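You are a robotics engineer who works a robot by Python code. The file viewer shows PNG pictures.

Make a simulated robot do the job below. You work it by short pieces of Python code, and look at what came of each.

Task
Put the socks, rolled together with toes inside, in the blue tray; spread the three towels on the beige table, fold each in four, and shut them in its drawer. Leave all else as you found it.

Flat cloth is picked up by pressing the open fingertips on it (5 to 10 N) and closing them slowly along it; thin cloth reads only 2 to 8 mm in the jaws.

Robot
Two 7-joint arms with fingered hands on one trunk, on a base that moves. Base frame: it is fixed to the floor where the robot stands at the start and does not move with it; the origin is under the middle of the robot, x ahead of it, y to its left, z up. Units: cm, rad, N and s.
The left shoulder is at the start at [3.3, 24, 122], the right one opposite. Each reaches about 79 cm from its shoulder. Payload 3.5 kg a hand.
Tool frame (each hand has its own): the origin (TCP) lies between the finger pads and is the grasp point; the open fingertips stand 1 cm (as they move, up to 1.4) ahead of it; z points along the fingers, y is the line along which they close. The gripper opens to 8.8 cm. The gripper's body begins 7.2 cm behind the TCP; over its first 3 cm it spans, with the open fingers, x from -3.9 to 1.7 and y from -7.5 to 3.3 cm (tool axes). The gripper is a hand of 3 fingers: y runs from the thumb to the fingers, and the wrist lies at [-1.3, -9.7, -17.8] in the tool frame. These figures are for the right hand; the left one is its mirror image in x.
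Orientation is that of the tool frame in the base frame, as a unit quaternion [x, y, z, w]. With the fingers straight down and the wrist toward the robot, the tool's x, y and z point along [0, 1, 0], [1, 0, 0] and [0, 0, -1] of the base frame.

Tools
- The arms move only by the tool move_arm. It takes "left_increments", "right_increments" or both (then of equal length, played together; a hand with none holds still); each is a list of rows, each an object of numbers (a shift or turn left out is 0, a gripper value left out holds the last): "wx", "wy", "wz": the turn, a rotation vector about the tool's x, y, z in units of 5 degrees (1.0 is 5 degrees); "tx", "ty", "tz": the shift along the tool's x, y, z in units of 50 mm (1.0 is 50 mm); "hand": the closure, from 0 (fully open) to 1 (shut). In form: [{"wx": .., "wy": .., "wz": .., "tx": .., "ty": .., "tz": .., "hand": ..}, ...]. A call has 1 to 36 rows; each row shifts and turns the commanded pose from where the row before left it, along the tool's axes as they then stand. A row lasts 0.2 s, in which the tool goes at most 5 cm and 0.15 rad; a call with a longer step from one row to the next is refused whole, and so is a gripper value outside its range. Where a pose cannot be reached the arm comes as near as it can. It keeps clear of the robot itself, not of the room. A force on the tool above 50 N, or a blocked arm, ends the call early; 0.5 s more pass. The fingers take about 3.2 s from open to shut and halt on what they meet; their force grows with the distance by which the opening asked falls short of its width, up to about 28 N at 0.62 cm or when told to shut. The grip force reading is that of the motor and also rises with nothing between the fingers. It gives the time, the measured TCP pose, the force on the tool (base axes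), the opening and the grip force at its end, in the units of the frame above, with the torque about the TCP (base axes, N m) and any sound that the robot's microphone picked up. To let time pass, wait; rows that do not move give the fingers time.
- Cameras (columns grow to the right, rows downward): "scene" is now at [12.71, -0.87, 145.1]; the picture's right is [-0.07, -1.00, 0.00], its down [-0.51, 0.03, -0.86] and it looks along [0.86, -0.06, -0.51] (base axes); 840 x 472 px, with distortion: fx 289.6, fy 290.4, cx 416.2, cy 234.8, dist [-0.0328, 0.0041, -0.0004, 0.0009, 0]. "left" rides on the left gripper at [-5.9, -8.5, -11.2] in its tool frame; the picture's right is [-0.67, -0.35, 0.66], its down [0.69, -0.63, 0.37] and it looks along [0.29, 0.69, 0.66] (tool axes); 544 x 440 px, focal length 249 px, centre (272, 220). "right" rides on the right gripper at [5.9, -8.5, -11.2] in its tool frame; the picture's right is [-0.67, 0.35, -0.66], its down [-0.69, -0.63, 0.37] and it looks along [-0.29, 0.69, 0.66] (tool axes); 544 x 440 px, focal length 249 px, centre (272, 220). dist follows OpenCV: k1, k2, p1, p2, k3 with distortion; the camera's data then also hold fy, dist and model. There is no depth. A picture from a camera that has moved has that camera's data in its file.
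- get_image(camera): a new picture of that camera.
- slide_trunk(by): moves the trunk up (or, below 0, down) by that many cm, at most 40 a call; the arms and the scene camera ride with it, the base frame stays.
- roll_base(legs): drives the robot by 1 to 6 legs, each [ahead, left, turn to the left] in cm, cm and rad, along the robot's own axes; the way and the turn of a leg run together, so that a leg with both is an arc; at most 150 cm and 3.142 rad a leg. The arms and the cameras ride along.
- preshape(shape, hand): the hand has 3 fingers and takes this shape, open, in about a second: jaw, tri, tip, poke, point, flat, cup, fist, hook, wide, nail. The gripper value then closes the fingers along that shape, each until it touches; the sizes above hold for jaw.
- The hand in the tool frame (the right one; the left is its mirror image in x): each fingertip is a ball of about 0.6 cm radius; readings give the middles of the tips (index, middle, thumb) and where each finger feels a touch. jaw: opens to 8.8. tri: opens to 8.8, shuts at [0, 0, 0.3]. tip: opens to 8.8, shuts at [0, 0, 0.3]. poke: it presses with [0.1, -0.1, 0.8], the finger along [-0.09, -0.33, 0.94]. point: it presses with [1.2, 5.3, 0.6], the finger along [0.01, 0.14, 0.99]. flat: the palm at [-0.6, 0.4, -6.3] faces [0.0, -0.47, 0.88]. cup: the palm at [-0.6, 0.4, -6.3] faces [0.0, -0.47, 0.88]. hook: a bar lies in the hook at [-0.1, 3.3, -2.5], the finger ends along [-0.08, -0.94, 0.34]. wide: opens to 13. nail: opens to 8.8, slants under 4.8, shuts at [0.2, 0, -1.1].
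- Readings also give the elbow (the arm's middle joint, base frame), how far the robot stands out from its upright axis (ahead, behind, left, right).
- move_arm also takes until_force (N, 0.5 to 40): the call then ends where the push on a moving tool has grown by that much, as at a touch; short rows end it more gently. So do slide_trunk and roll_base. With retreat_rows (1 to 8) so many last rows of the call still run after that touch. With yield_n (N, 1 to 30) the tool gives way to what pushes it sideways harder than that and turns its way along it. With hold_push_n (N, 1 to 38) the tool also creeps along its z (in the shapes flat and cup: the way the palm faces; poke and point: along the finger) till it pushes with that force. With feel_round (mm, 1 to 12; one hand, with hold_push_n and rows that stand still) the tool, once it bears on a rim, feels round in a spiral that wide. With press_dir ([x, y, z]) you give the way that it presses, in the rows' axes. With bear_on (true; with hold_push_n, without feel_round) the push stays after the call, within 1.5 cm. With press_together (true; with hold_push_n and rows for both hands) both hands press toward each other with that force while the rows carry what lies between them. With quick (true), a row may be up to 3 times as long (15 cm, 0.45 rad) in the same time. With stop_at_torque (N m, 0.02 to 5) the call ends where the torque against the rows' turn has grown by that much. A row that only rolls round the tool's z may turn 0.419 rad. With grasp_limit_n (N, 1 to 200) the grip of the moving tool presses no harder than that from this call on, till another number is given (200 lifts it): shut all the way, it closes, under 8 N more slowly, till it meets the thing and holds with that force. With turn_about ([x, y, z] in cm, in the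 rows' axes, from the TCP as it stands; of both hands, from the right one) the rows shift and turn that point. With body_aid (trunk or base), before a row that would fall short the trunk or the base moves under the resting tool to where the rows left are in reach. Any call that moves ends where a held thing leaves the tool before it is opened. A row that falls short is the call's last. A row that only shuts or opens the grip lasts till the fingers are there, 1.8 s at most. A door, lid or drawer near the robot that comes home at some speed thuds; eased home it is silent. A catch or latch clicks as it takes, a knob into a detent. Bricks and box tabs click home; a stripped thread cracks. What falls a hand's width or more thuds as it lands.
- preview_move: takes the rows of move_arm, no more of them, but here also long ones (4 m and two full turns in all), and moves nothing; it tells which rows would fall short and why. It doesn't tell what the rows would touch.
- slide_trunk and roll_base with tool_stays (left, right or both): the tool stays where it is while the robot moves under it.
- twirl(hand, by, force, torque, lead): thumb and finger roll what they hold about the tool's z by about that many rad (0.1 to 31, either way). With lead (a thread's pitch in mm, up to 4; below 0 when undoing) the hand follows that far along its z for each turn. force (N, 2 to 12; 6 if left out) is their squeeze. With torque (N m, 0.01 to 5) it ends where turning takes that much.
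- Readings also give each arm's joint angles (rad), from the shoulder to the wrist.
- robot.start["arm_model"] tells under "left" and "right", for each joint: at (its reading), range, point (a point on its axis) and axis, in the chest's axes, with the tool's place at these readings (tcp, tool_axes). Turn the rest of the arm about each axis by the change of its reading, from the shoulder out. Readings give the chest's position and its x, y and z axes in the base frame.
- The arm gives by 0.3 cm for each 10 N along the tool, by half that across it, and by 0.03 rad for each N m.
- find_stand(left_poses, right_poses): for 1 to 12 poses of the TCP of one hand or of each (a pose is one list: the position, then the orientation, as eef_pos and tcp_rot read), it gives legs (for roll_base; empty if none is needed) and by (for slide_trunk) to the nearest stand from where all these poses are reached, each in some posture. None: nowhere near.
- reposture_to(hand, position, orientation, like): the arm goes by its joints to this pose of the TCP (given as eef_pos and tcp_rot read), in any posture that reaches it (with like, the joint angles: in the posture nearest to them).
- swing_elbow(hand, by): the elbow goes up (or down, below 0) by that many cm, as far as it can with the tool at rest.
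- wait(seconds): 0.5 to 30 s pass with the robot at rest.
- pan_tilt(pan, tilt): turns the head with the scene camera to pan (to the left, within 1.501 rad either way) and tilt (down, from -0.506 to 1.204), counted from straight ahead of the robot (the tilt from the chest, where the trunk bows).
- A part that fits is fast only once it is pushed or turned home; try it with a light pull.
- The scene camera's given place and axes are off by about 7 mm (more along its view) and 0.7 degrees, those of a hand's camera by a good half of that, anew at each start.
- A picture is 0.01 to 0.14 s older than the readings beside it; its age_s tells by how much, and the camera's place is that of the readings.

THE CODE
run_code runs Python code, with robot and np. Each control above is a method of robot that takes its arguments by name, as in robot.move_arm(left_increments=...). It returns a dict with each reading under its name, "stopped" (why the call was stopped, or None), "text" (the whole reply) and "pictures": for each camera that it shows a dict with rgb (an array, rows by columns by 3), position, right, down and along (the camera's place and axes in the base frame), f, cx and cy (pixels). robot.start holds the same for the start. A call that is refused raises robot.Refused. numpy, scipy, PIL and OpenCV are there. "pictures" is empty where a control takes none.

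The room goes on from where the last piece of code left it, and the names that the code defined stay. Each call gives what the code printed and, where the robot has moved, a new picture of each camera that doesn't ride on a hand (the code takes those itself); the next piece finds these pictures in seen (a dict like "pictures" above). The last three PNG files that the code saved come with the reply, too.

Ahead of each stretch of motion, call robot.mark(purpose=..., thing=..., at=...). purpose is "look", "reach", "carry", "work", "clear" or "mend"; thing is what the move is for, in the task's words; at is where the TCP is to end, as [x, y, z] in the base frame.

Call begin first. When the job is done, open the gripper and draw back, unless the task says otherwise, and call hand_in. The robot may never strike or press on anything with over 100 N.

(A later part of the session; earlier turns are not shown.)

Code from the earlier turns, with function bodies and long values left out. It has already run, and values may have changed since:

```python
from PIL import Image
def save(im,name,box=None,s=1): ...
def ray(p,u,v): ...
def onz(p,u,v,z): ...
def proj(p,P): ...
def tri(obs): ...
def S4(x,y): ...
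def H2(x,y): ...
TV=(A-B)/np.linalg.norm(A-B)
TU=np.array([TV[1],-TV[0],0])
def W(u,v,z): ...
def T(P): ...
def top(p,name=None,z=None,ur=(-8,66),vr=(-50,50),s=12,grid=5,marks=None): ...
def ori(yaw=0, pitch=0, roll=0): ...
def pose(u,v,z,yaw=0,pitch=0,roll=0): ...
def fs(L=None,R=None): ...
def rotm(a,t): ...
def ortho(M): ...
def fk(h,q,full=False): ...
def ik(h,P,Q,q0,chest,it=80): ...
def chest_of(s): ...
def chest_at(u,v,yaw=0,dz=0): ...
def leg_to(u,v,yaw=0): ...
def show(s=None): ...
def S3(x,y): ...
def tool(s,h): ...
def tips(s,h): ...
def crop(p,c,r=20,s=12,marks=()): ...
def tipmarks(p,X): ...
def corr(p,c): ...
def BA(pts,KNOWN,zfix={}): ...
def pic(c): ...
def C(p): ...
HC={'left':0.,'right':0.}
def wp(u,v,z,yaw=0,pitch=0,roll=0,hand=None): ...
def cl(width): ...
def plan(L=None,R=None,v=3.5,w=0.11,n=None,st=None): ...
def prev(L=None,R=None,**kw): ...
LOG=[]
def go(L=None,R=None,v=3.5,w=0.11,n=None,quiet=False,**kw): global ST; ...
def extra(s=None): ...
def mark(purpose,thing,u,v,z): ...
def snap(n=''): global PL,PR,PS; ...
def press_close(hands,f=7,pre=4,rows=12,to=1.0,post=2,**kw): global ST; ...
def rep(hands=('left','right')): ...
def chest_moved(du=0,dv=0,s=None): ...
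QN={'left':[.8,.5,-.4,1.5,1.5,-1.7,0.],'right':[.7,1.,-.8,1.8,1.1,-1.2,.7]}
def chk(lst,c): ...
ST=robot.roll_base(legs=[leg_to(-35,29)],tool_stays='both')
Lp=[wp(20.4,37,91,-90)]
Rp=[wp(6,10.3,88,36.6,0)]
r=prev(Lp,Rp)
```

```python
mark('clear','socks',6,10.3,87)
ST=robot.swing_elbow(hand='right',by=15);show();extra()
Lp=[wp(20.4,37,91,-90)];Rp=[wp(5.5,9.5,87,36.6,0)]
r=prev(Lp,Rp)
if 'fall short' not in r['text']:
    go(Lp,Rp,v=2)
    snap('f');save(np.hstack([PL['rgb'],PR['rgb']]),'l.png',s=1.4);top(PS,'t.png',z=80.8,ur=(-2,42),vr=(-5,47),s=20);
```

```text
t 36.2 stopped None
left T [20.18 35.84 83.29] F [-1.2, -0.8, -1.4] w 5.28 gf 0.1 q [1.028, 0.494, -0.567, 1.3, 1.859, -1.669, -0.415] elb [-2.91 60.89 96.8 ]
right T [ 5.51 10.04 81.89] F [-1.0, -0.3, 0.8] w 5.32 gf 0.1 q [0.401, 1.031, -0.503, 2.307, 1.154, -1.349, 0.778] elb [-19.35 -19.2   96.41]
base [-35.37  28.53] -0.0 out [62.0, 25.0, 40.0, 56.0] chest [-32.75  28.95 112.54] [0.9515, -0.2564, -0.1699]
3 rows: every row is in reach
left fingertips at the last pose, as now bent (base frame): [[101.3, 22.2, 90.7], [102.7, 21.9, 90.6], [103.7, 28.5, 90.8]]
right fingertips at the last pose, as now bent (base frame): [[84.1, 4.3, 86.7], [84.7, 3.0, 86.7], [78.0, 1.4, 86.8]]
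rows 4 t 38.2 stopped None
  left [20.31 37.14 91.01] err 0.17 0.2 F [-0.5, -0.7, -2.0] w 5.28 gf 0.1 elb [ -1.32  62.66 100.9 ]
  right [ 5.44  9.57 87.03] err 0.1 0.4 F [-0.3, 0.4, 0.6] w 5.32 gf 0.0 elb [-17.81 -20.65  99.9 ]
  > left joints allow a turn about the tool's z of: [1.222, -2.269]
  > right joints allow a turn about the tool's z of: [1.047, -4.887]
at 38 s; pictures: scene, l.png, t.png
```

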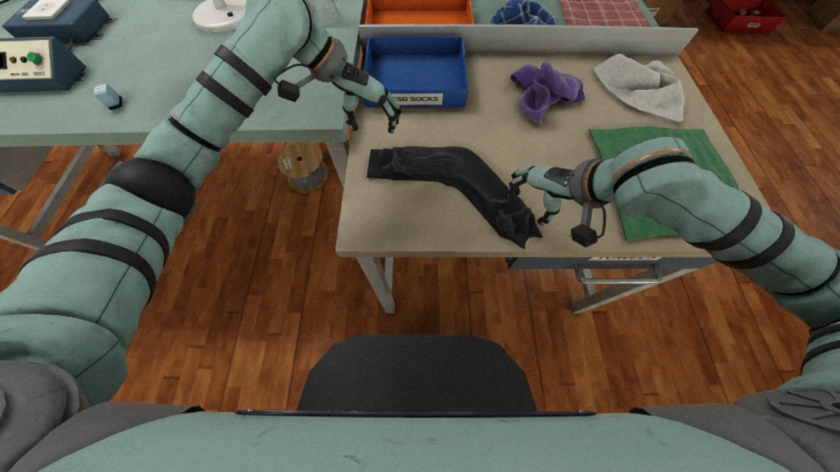

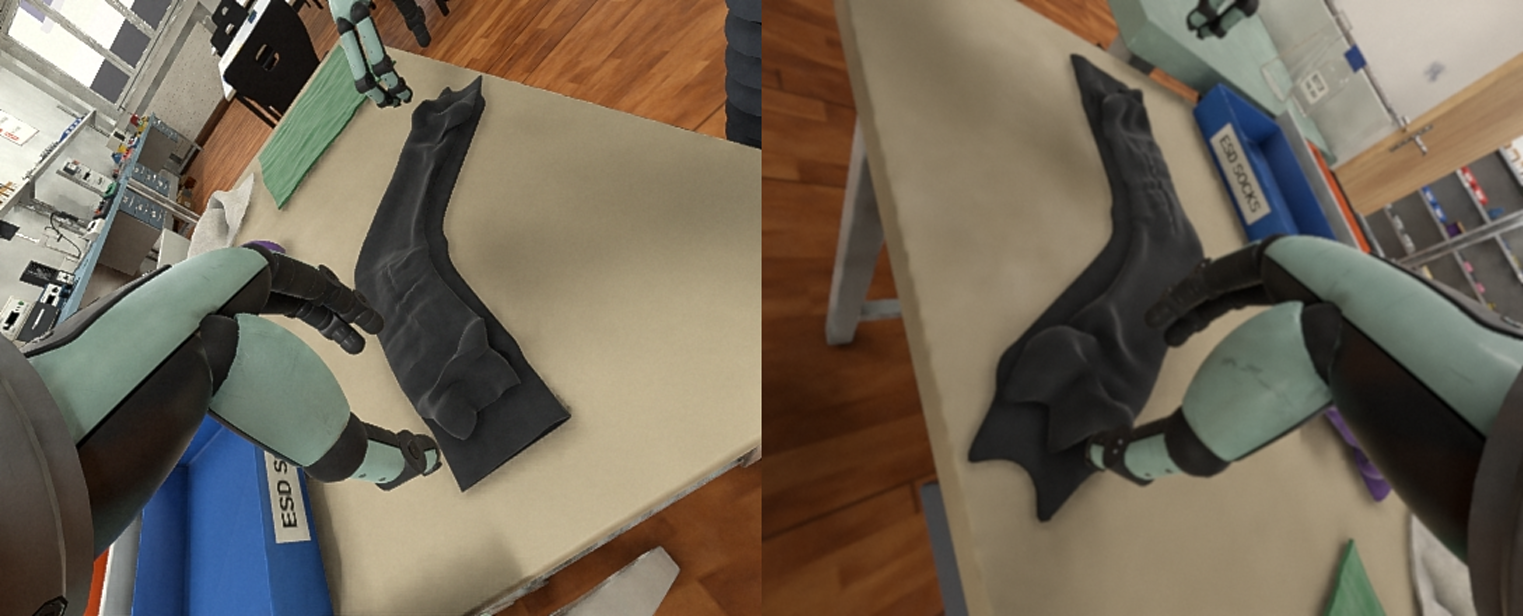

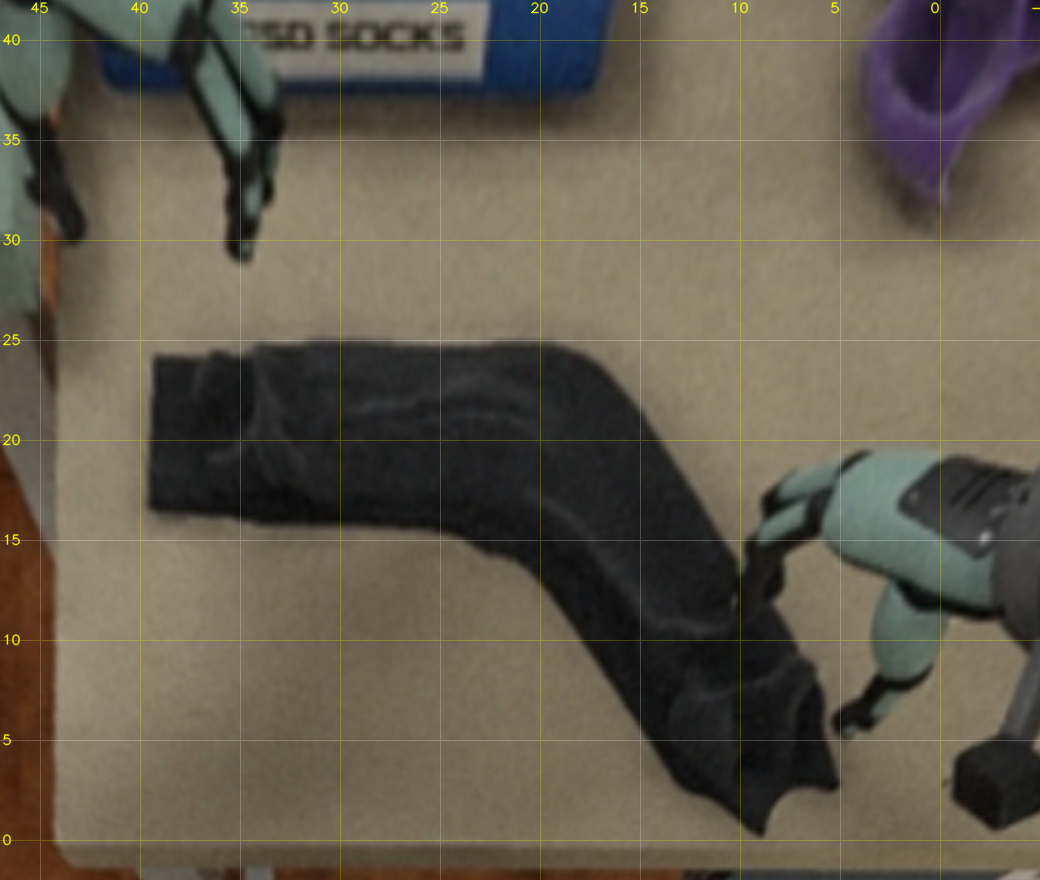

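```python
print('pedestal',[ (T(PL['position']+ray(PL,518,y)*t)) for y in (30,95) for t in (30,40)])
def press_close(hands,f=7,pre=4,rows=12,to=1.0,post=2,ty=None,**kw):
    global ST
    a={}
    for h in hands:
        d=(ty or {}).get(h,0.)/5/rows
        a[h+'_increments']=[dict(tz=0.)]*pre+[dict(ty=float(d),hand=float(HC[h]+(to-HC[h])*(i+1)/rows)) for i in range(rows)]+[dict(tz=0.)]*post
    ST=robot.move_arm(**a,hold_push_n=f,**kw);LOG.append(ST)
    for h in hands: HC[h]=to
    rep(hands)
O=np.array([2.6,7.0]);yf=35.5;df=np.array([np.cos(np.radians(yf)),np.sin(np.radians(yf))])
def fw(s,z,p,hand=None,lat=0): return wp(*(O+s*df+lat*np.array([-df[1],df[0]])),z,yf,p,hand=hand)
mark('work','socks',*(O+6.3*df),81.2)
go(R=[fw(3.7,81.9,0)],v=1.5)
press_close(['right'],6,pre=4,rows=11,post=1,ty={'right':2.6})
def look(n,ur=(-2,42),vr=(-5,47),s=20,z=80.8):
    snap(n);save(np.hstack([PL['rgb'],PR['rgb']]),'l.png',s=1.4);top(PS,'t.png',z=z,ur=ur,vr=vr,s=s)
look('g')
```

```text
pedestal [array([-2.95, 30.35, 83.07]), array([-8.66, 25.23, 76.66]), array([-0.55, 32.52, 79.76]), array([-5.47, 28.12, 72.25])]
rows 4 t 39.4 stopped None
  right [ 5.58  9.24 81.86] err 0.1 0.6 F [-2.0, 1.3, 1.4] w 5.32 gf 0.1 elb [-19.6  -19.78  97.1 ]
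  > right joints allow a turn about the tool's z of: [1.745, -4.887]
t 43.1 stopped None
  right [ 7.72 10.83 81.25] F [-3.0, 2.1, 7.1] w 0.68 gf 28.1 tips [[0.55, 0.91, 0.29], [-0.95, 1.06, 0.21], [0.16, -0.5, 0.05]]
  > right joints allow a turn about the tool's z of: [1.745, -4.712]
at 43 s; pictures: scene, l.png, t.png
```

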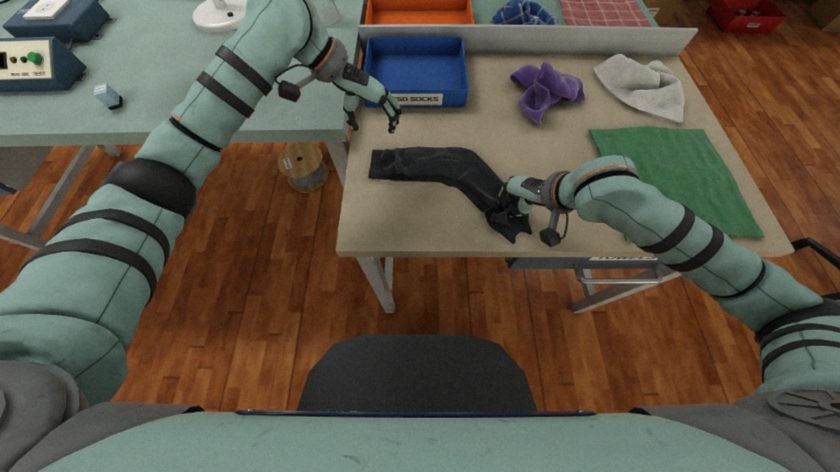

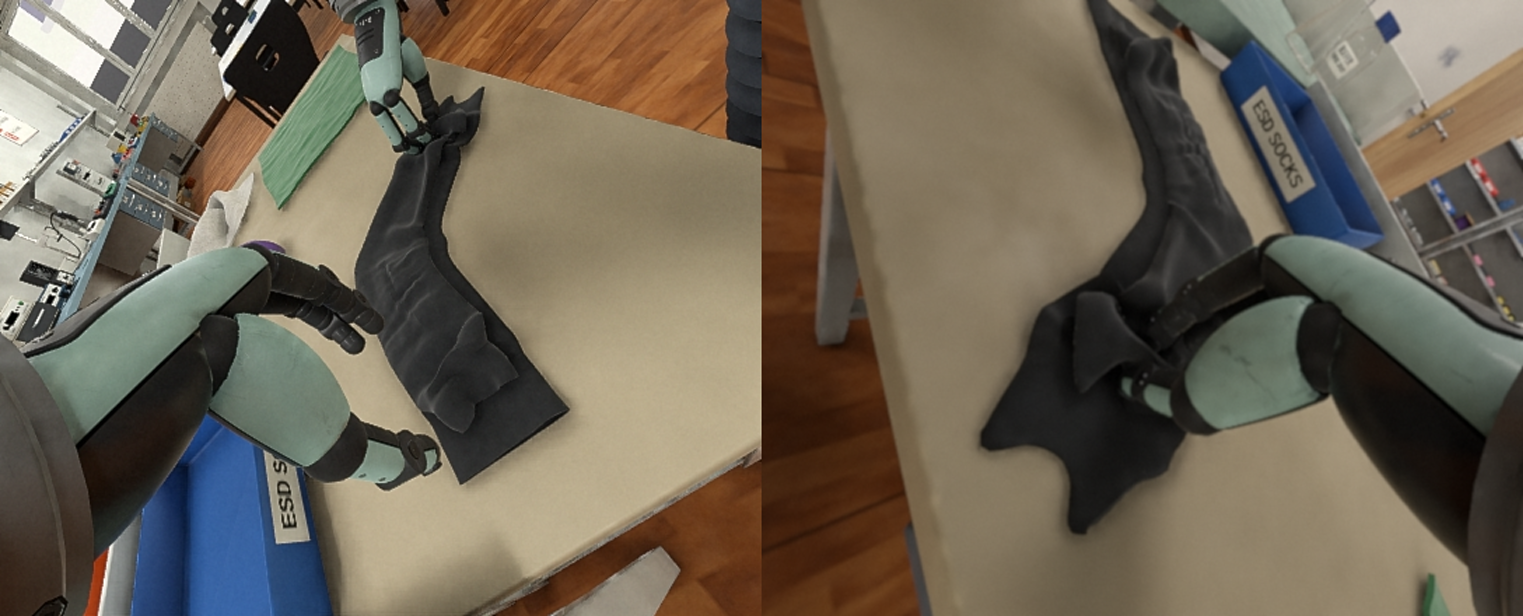

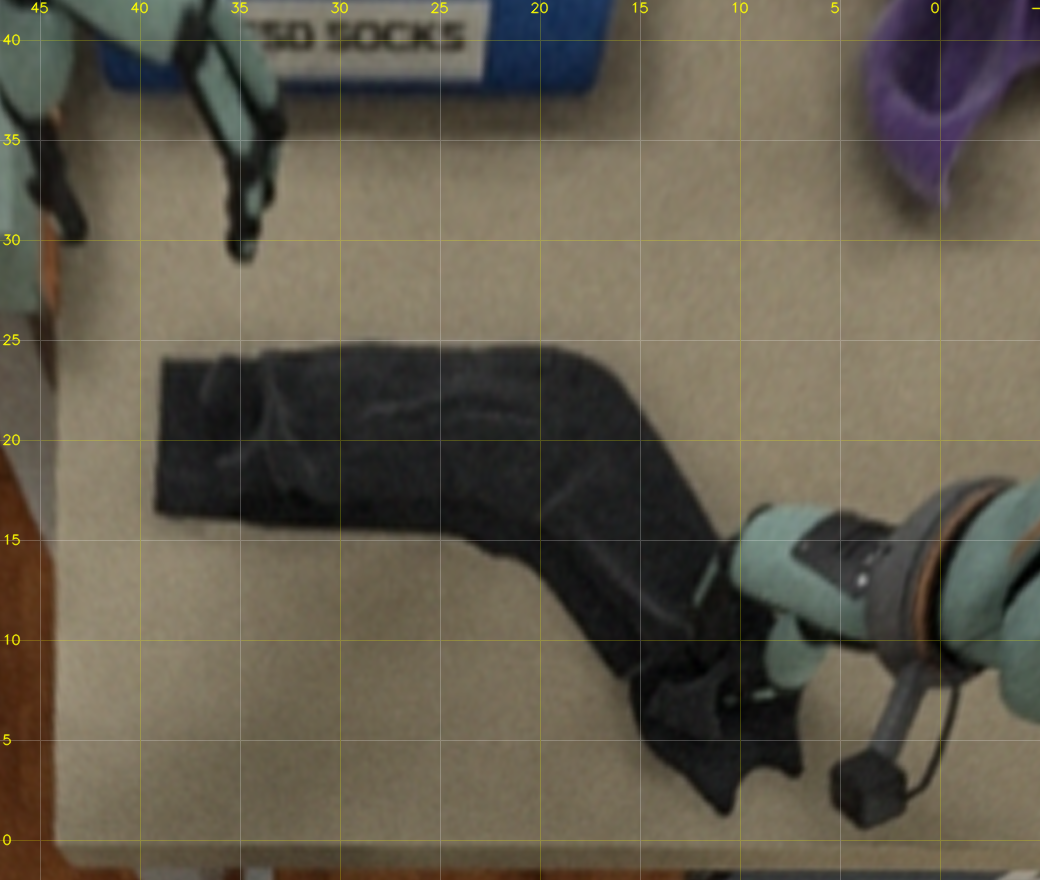

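```python
mark('work','socks',*(O+10*df),84)
Rp=[fw(6.8,83,-15),fw(8.8,84.2,-40)]
r=prev(R=Rp,v=1,w=.09)
if 'fall short' not in r['text']:
    go(R=Rp,v=1,w=.09)
def lookh(n,h='right',box=None):
    snap(n);save(np.hstack([PL['rgb'],PR['rgb']]),'l.png',s=1.4)
    ims=[]
    X=np.array(ST[h+'_eef_pos'])
    for p,r_,s_ in((PS,45,6),(PL,90,3),(PR,90,3)):
        c=proj(p,X)[0];c=np.clip(c,0,[p['rgb'].shape[1],p['rgb'].shape[0]]);im=crop(p,c,r_,s_)
        ims.append((255*(im/255.)**.6).astype(np.uint8))
    Image.fromarray(np.hstack(ims)).save('z.png')
lookh('h')
```

```text
8 rows: every row is in reach
right fingertips at the last pose, as now bent (base frame): [[86.3, 4.5, 83.2], [86.8, 3.1, 83.3], [85.5, 3.8, 84.3]]
rows 8 t 45.5 stopped None
  right [ 9.74 12.04 84.06] err 0.16 0.3 F [-1.3, 0.0, -3.1] w 0.38 gf 28.1 elb [ -2.93 -10.19 103.5 ]
  > right joints allow a turn about the tool's z of: [1.92, -1.222]
at 46 s; pictures: scene, l.png, z.png
```

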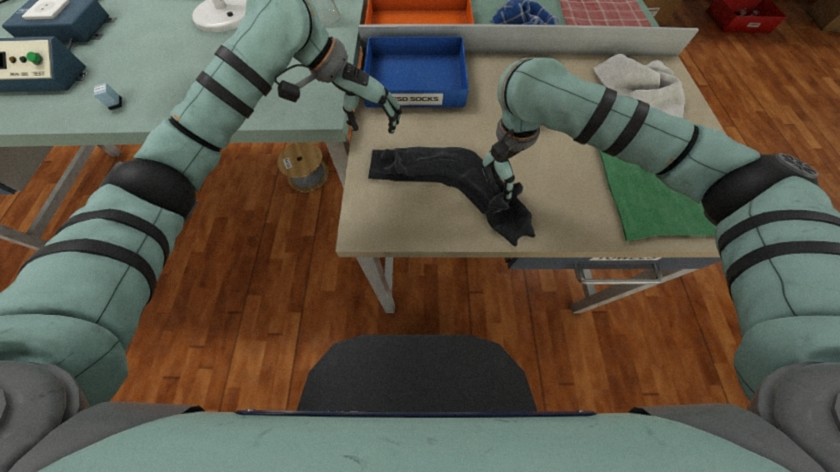

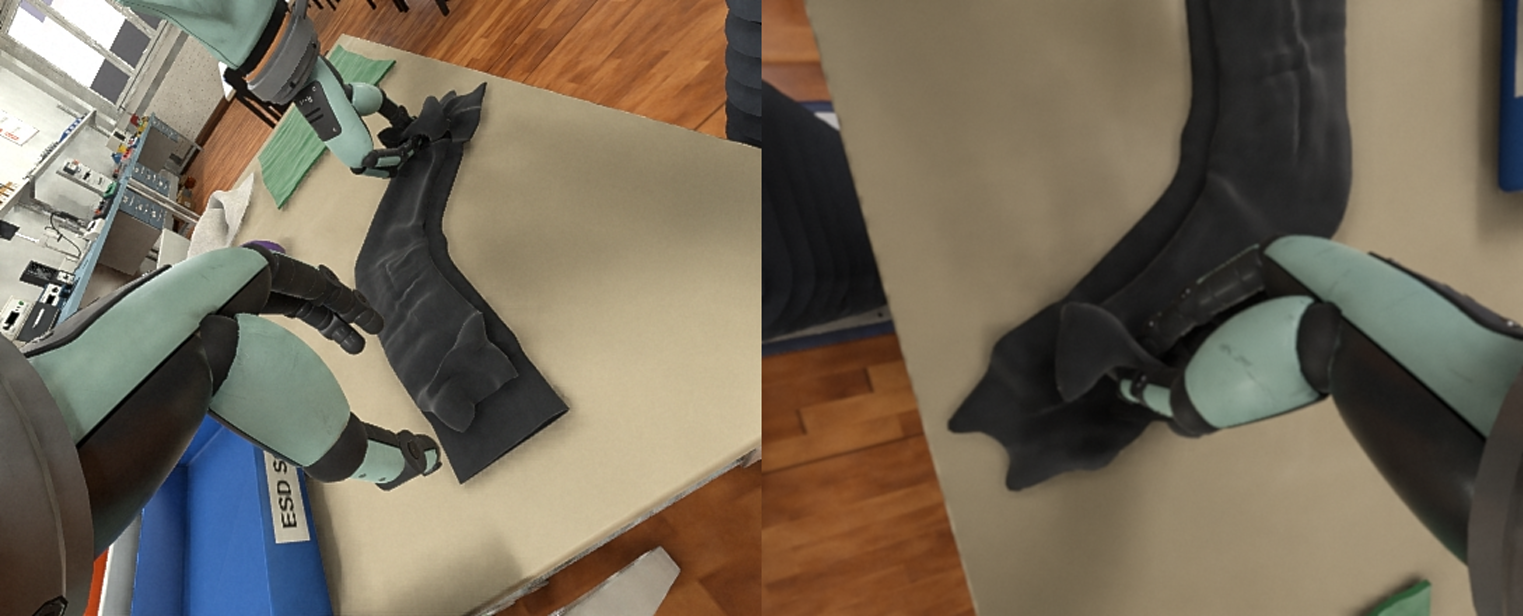

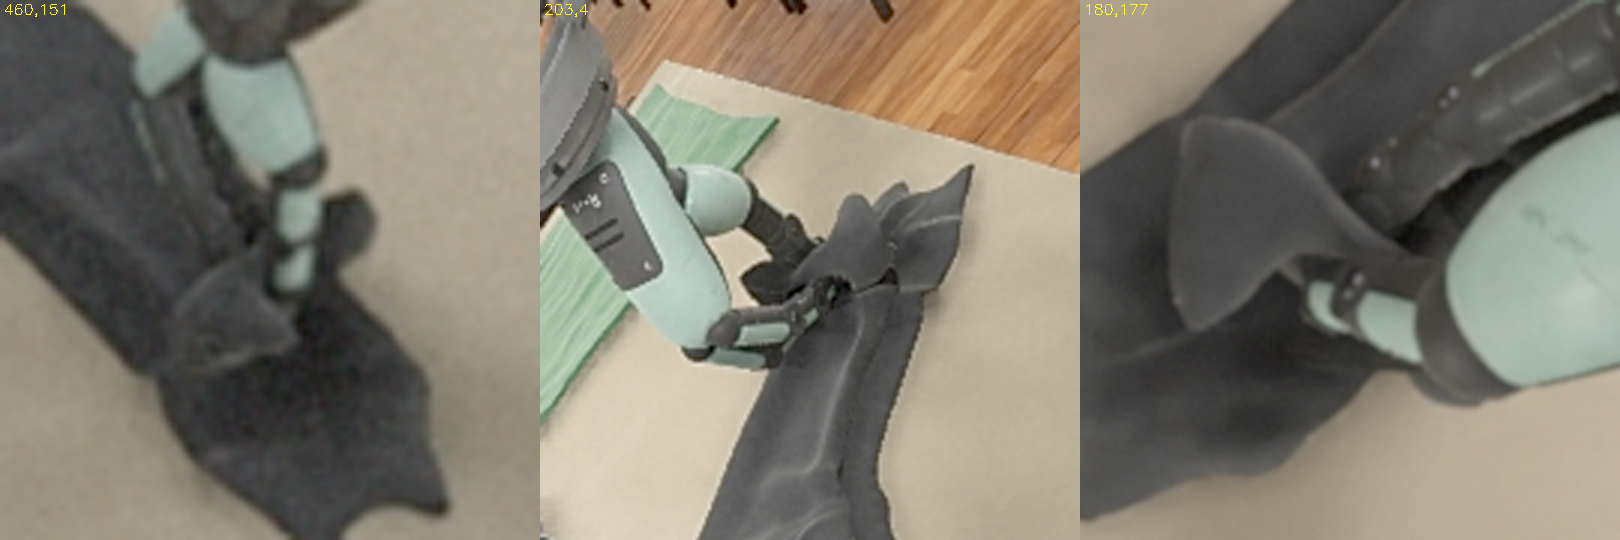

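```python
def SF(P):
    t=T(P);d=t[:2]-O;return np.array([d@df,d@np.array([-df[1],df[0]]),t[2]])
print([SF(onz(PS,460+x/6,151+y/6,80.6)) for x,y in[(447,512),(375,508),(430,385),(162,385)]])
Rp=[fw(10.3,83.3,-52),fw(10.8,82.4,-55),fw(11.6,83.6,-55,cl(3.5)),fw(14,86.5,-45),fw(9,88,-15),fw(3.5,86,4,cl(4.2))]
n=[2,1.5,6,2.5,5,4]
r=prev(R=Rp,n=n)
if 'fall short' not in r['text']:
    go(R=Rp,n=n);lookh('i');top(PS,'t.png',z=80.8,ur=(-2,30),vr=(-2,30),s=25);
```

```text
[array([-0.21, -0.59, 80.6 ]), array([ 1.24,  1.19, 80.6 ]), array([ 3.41, -3.46, 80.6 ]), array([ 8.58,  3.76, 80.6 ])]
21 rows: every row is in reach
right fingertips at the last pose, as now bent (base frame): [[81.6, 2.8, 85.7], [82.1, 1.4, 85.8], [80.4, 1.9, 85.7]]
rows 21 t 50.1 stopped None
  right [ 5.44  9.   86.05] err 0.06 0.4 F [0.1, -0.1, 0.1] w 4.1 gf 0.0 elb [-20.29 -20.69  98.3 ]
  > right joints allow a turn about the tool's z of: [1.047, -4.887]
at 50 s; pictures: scene, l.png, z.png, t.png
```

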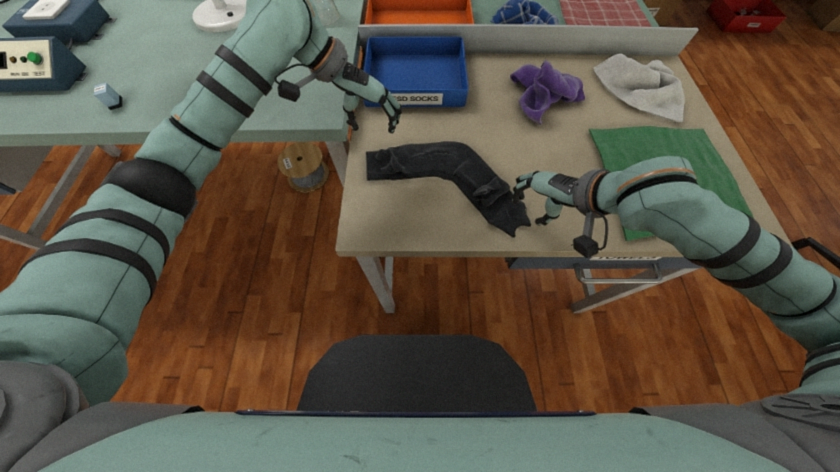

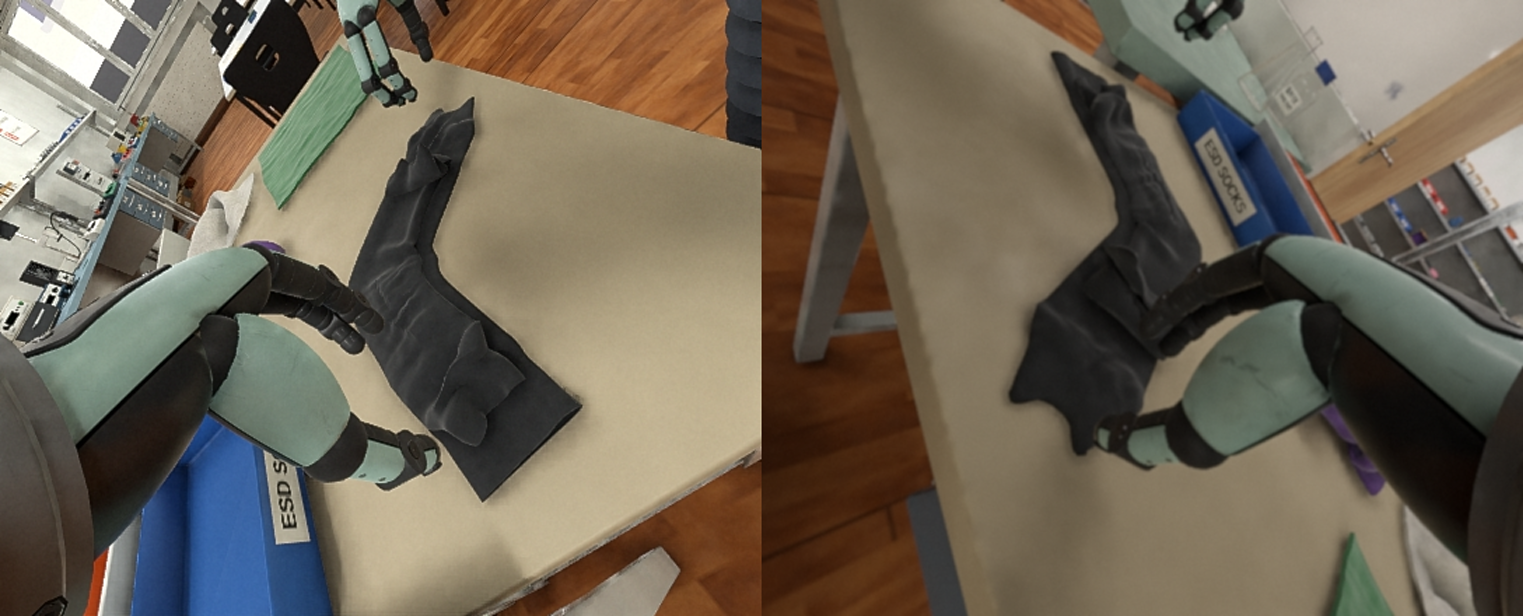

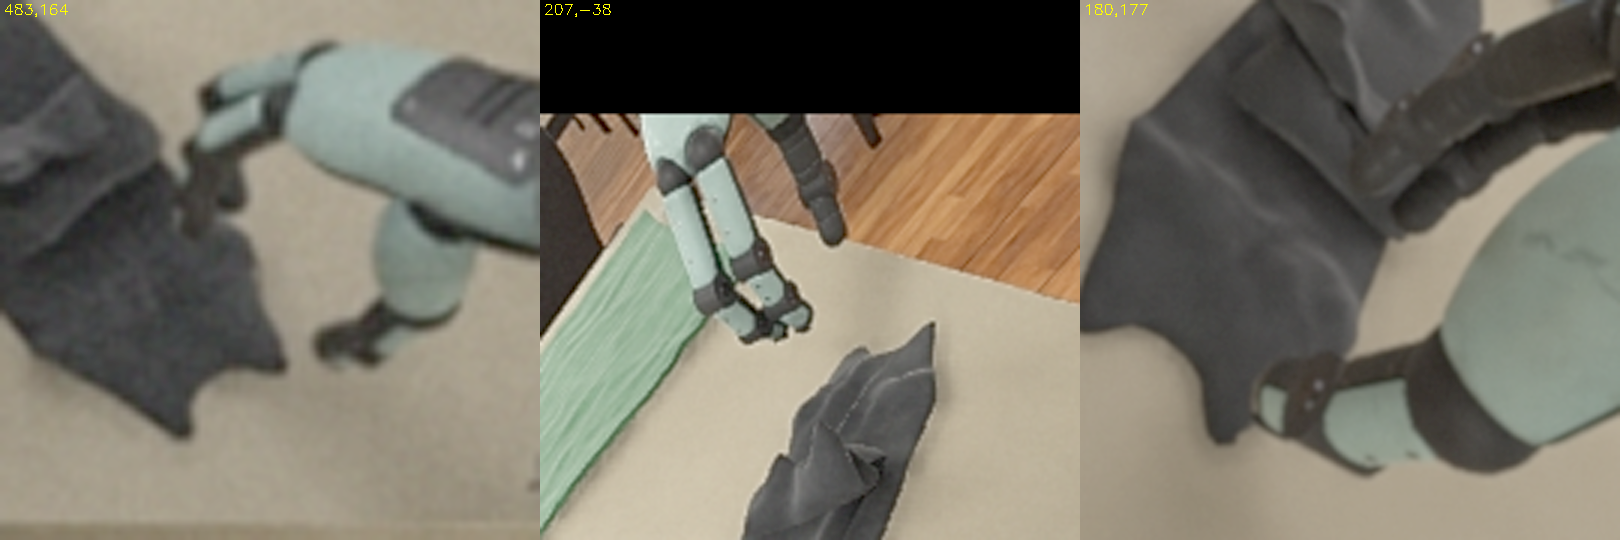

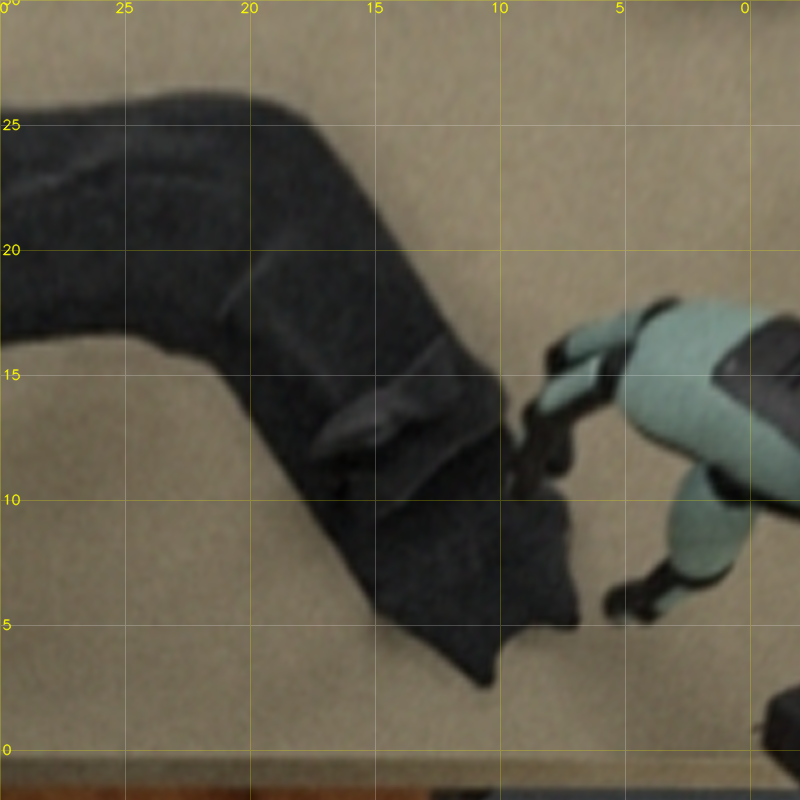

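```python
O=np.array([4.8,8.9]);yf=35;df=np.array([np.cos(np.radians(yf)),np.sin(np.radians(yf))])
mark('reach','socks',*(O+3.4*df),81.2)
go(R=[fw(3.4,81.7,3)],v=1.5)
press_close(['right'],7,pre=4,rows=9,post=1,ty={'right':0.8})
lookh('j')
```

```text
rows 4 t 51.4 stopped None
  right [ 7.59 10.9  81.59] err 0.12 0.4 F [0.0, 1.2, 1.0] w 4.1 gf 0.0 elb [-18.94 -18.05  94.8 ]
  > right joints allow a turn about the tool's z of: [1.745, -4.712]
t 57.1 stopped None
  right [ 8.3  11.38 81.  ] F [-2.9, 1.1, 8.2] w 0.42 gf 27.7 tips [[0.46, 0.85, 0.26], [-1.02, 0.56, 0.22], [0.01, -0.24, 0.04]]
  > right joints allow a turn about the tool's z of: [1.745, -4.712]
at 57 s; pictures: scene, l.png, z.png
```

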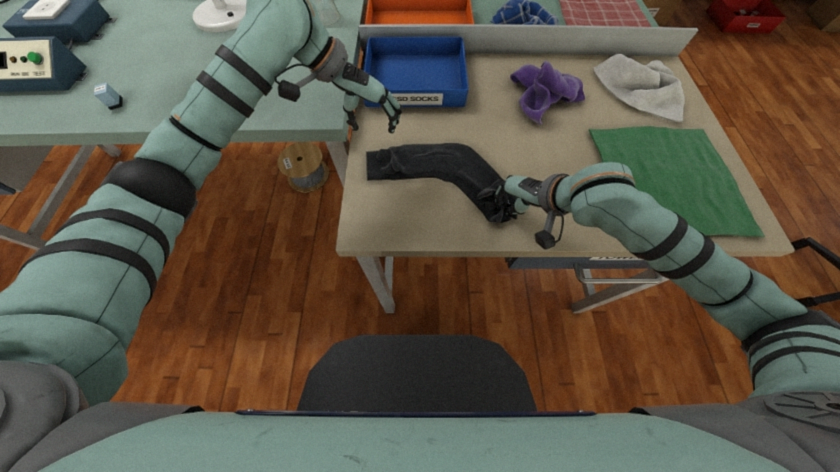

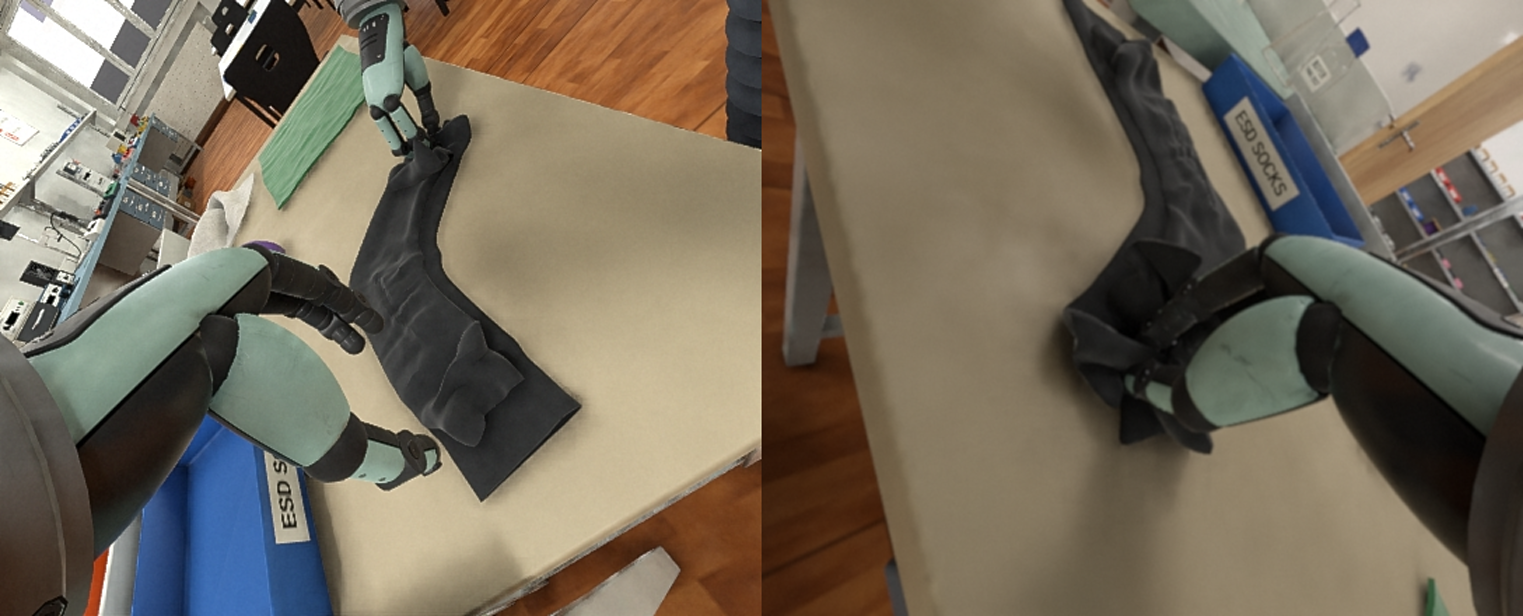

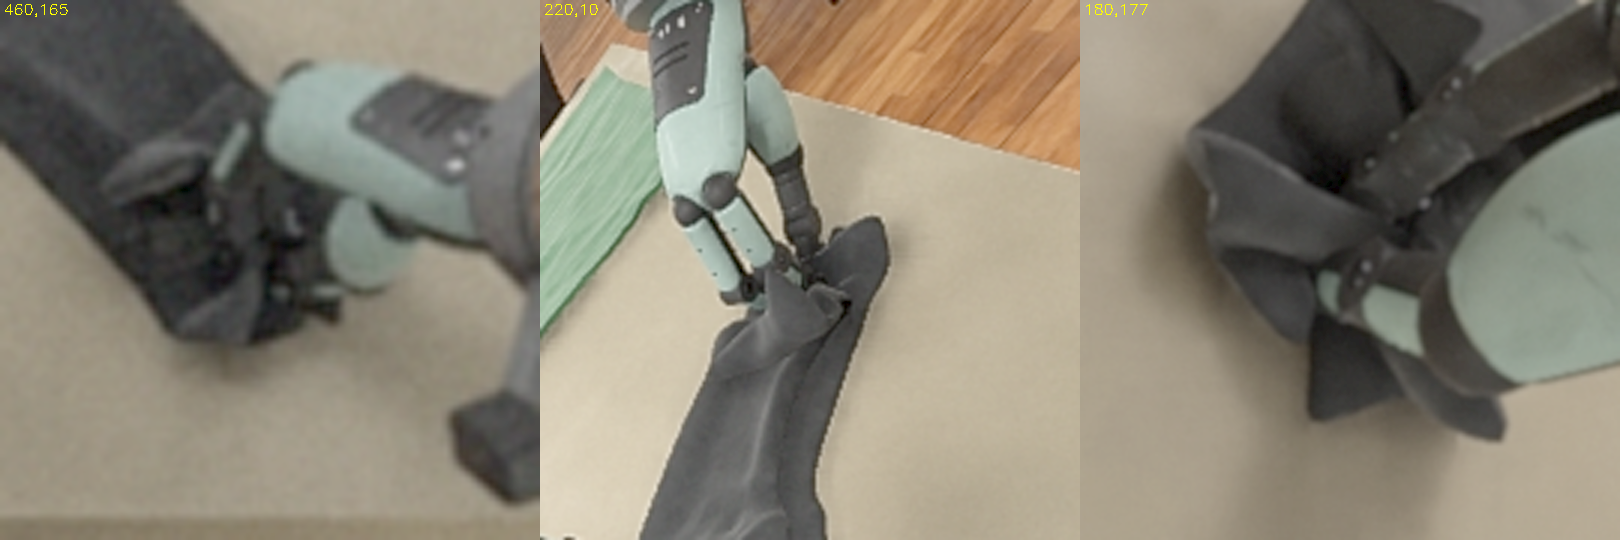

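```python
mark('work','socks',*(O+11*df),84)
Rp=[fw(4.7,83.5,-12),fw(7.3,85.2,-38),fw(10.8,84.6,-55),fw(11.3,83.9,-57)]
r=prev(R=Rp,v=1.2,w=.1)
if 'fall short' not in r['text']:
    go(R=Rp,v=1.2,w=.1);lookh('k')
```

```text
11 rows: every row is in reach
right fingertips at the last pose, as now bent (base frame): [[91.1, 6.5, 82.7], [91.5, 5.0, 83.0], [90.8, 5.8, 83.8]]
rows 11 t 59.9 stopped None
  right [14.07 15.39 83.62] err 0.28 0.4 F [2.3, 0.3, -2.2] w 0.23 gf 27.8 elb [  1.72   0.18 105.11]
  > right joints allow a turn about the tool's z of: [0.873, -0.873]
at 60 s; pictures: scene, l.png, z.png
```

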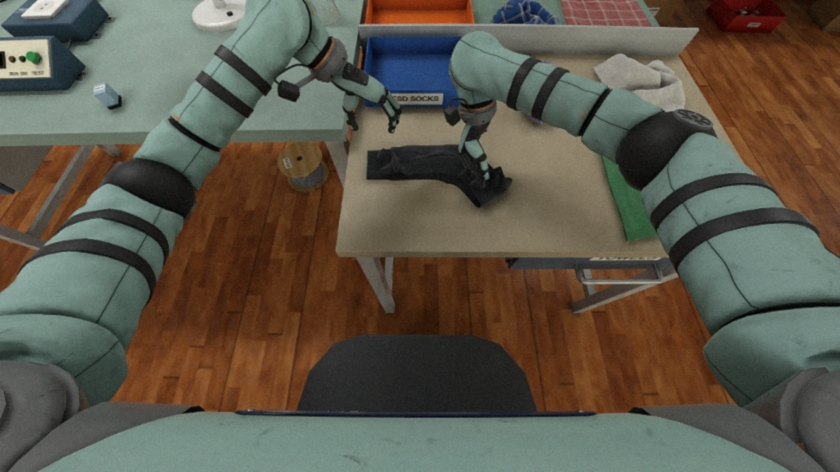

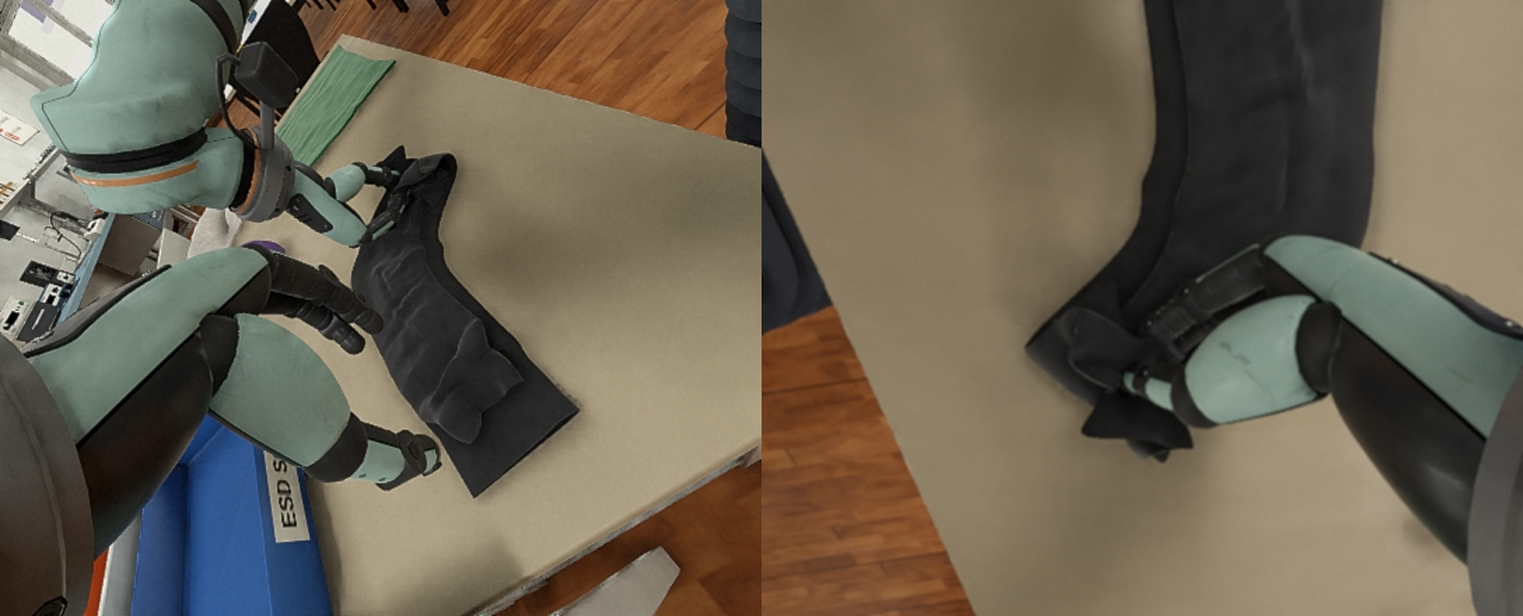

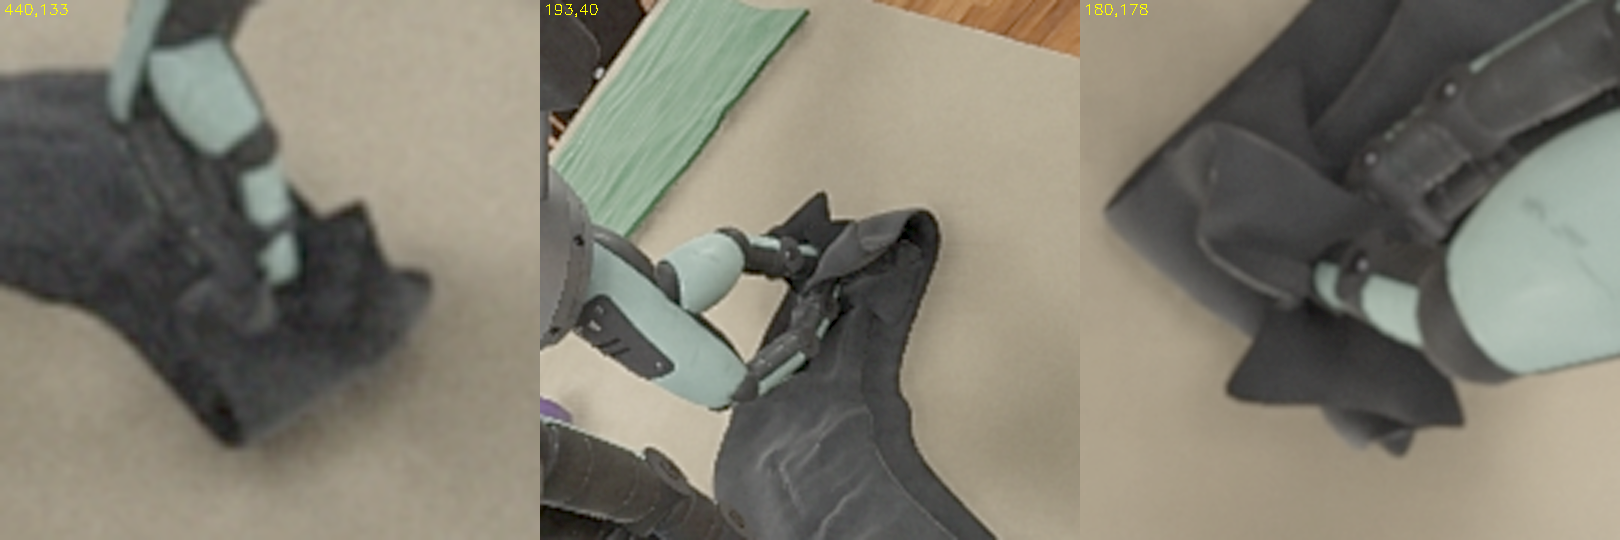

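```python
mark('work','socks',*(O+9*df),87)
Rp=[fw(11.6,84.6,-57,cl(2.6)),fw(14.2,86,-52),fw(14,89,-25,cl(4.5)),fw(9,88,25,cl(6.5))]
n=[5,3,5,8]
r=prev(R=Rp,n=n)
if 'fall short' not in r['text']:
    go(R=Rp,n=n);lookh('l');top(PS,'t.png',z=81.5,ur=(2,34),vr=(2,44),s=25);
```

```text
21 rows: every row is in reach
right fingertips at the last pose, as now bent (base frame): [[89.4, 6.0, 88.1], [89.7, 4.9, 88.0], [88.7, 5.2, 87.8]]
rows 21 t 64.7 stopped None
  right [12.21 13.99 88.04] err 0.09 0.4 F [-1.3, 1.3, 2.2] w 6.38 gf 0.1 elb [-19.86 -16.54  92.5 ]
  > right joints allow a turn about the tool's z of: [1.396, -4.712]
at 65 s; pictures: scene, l.png, z.png, t.png
```

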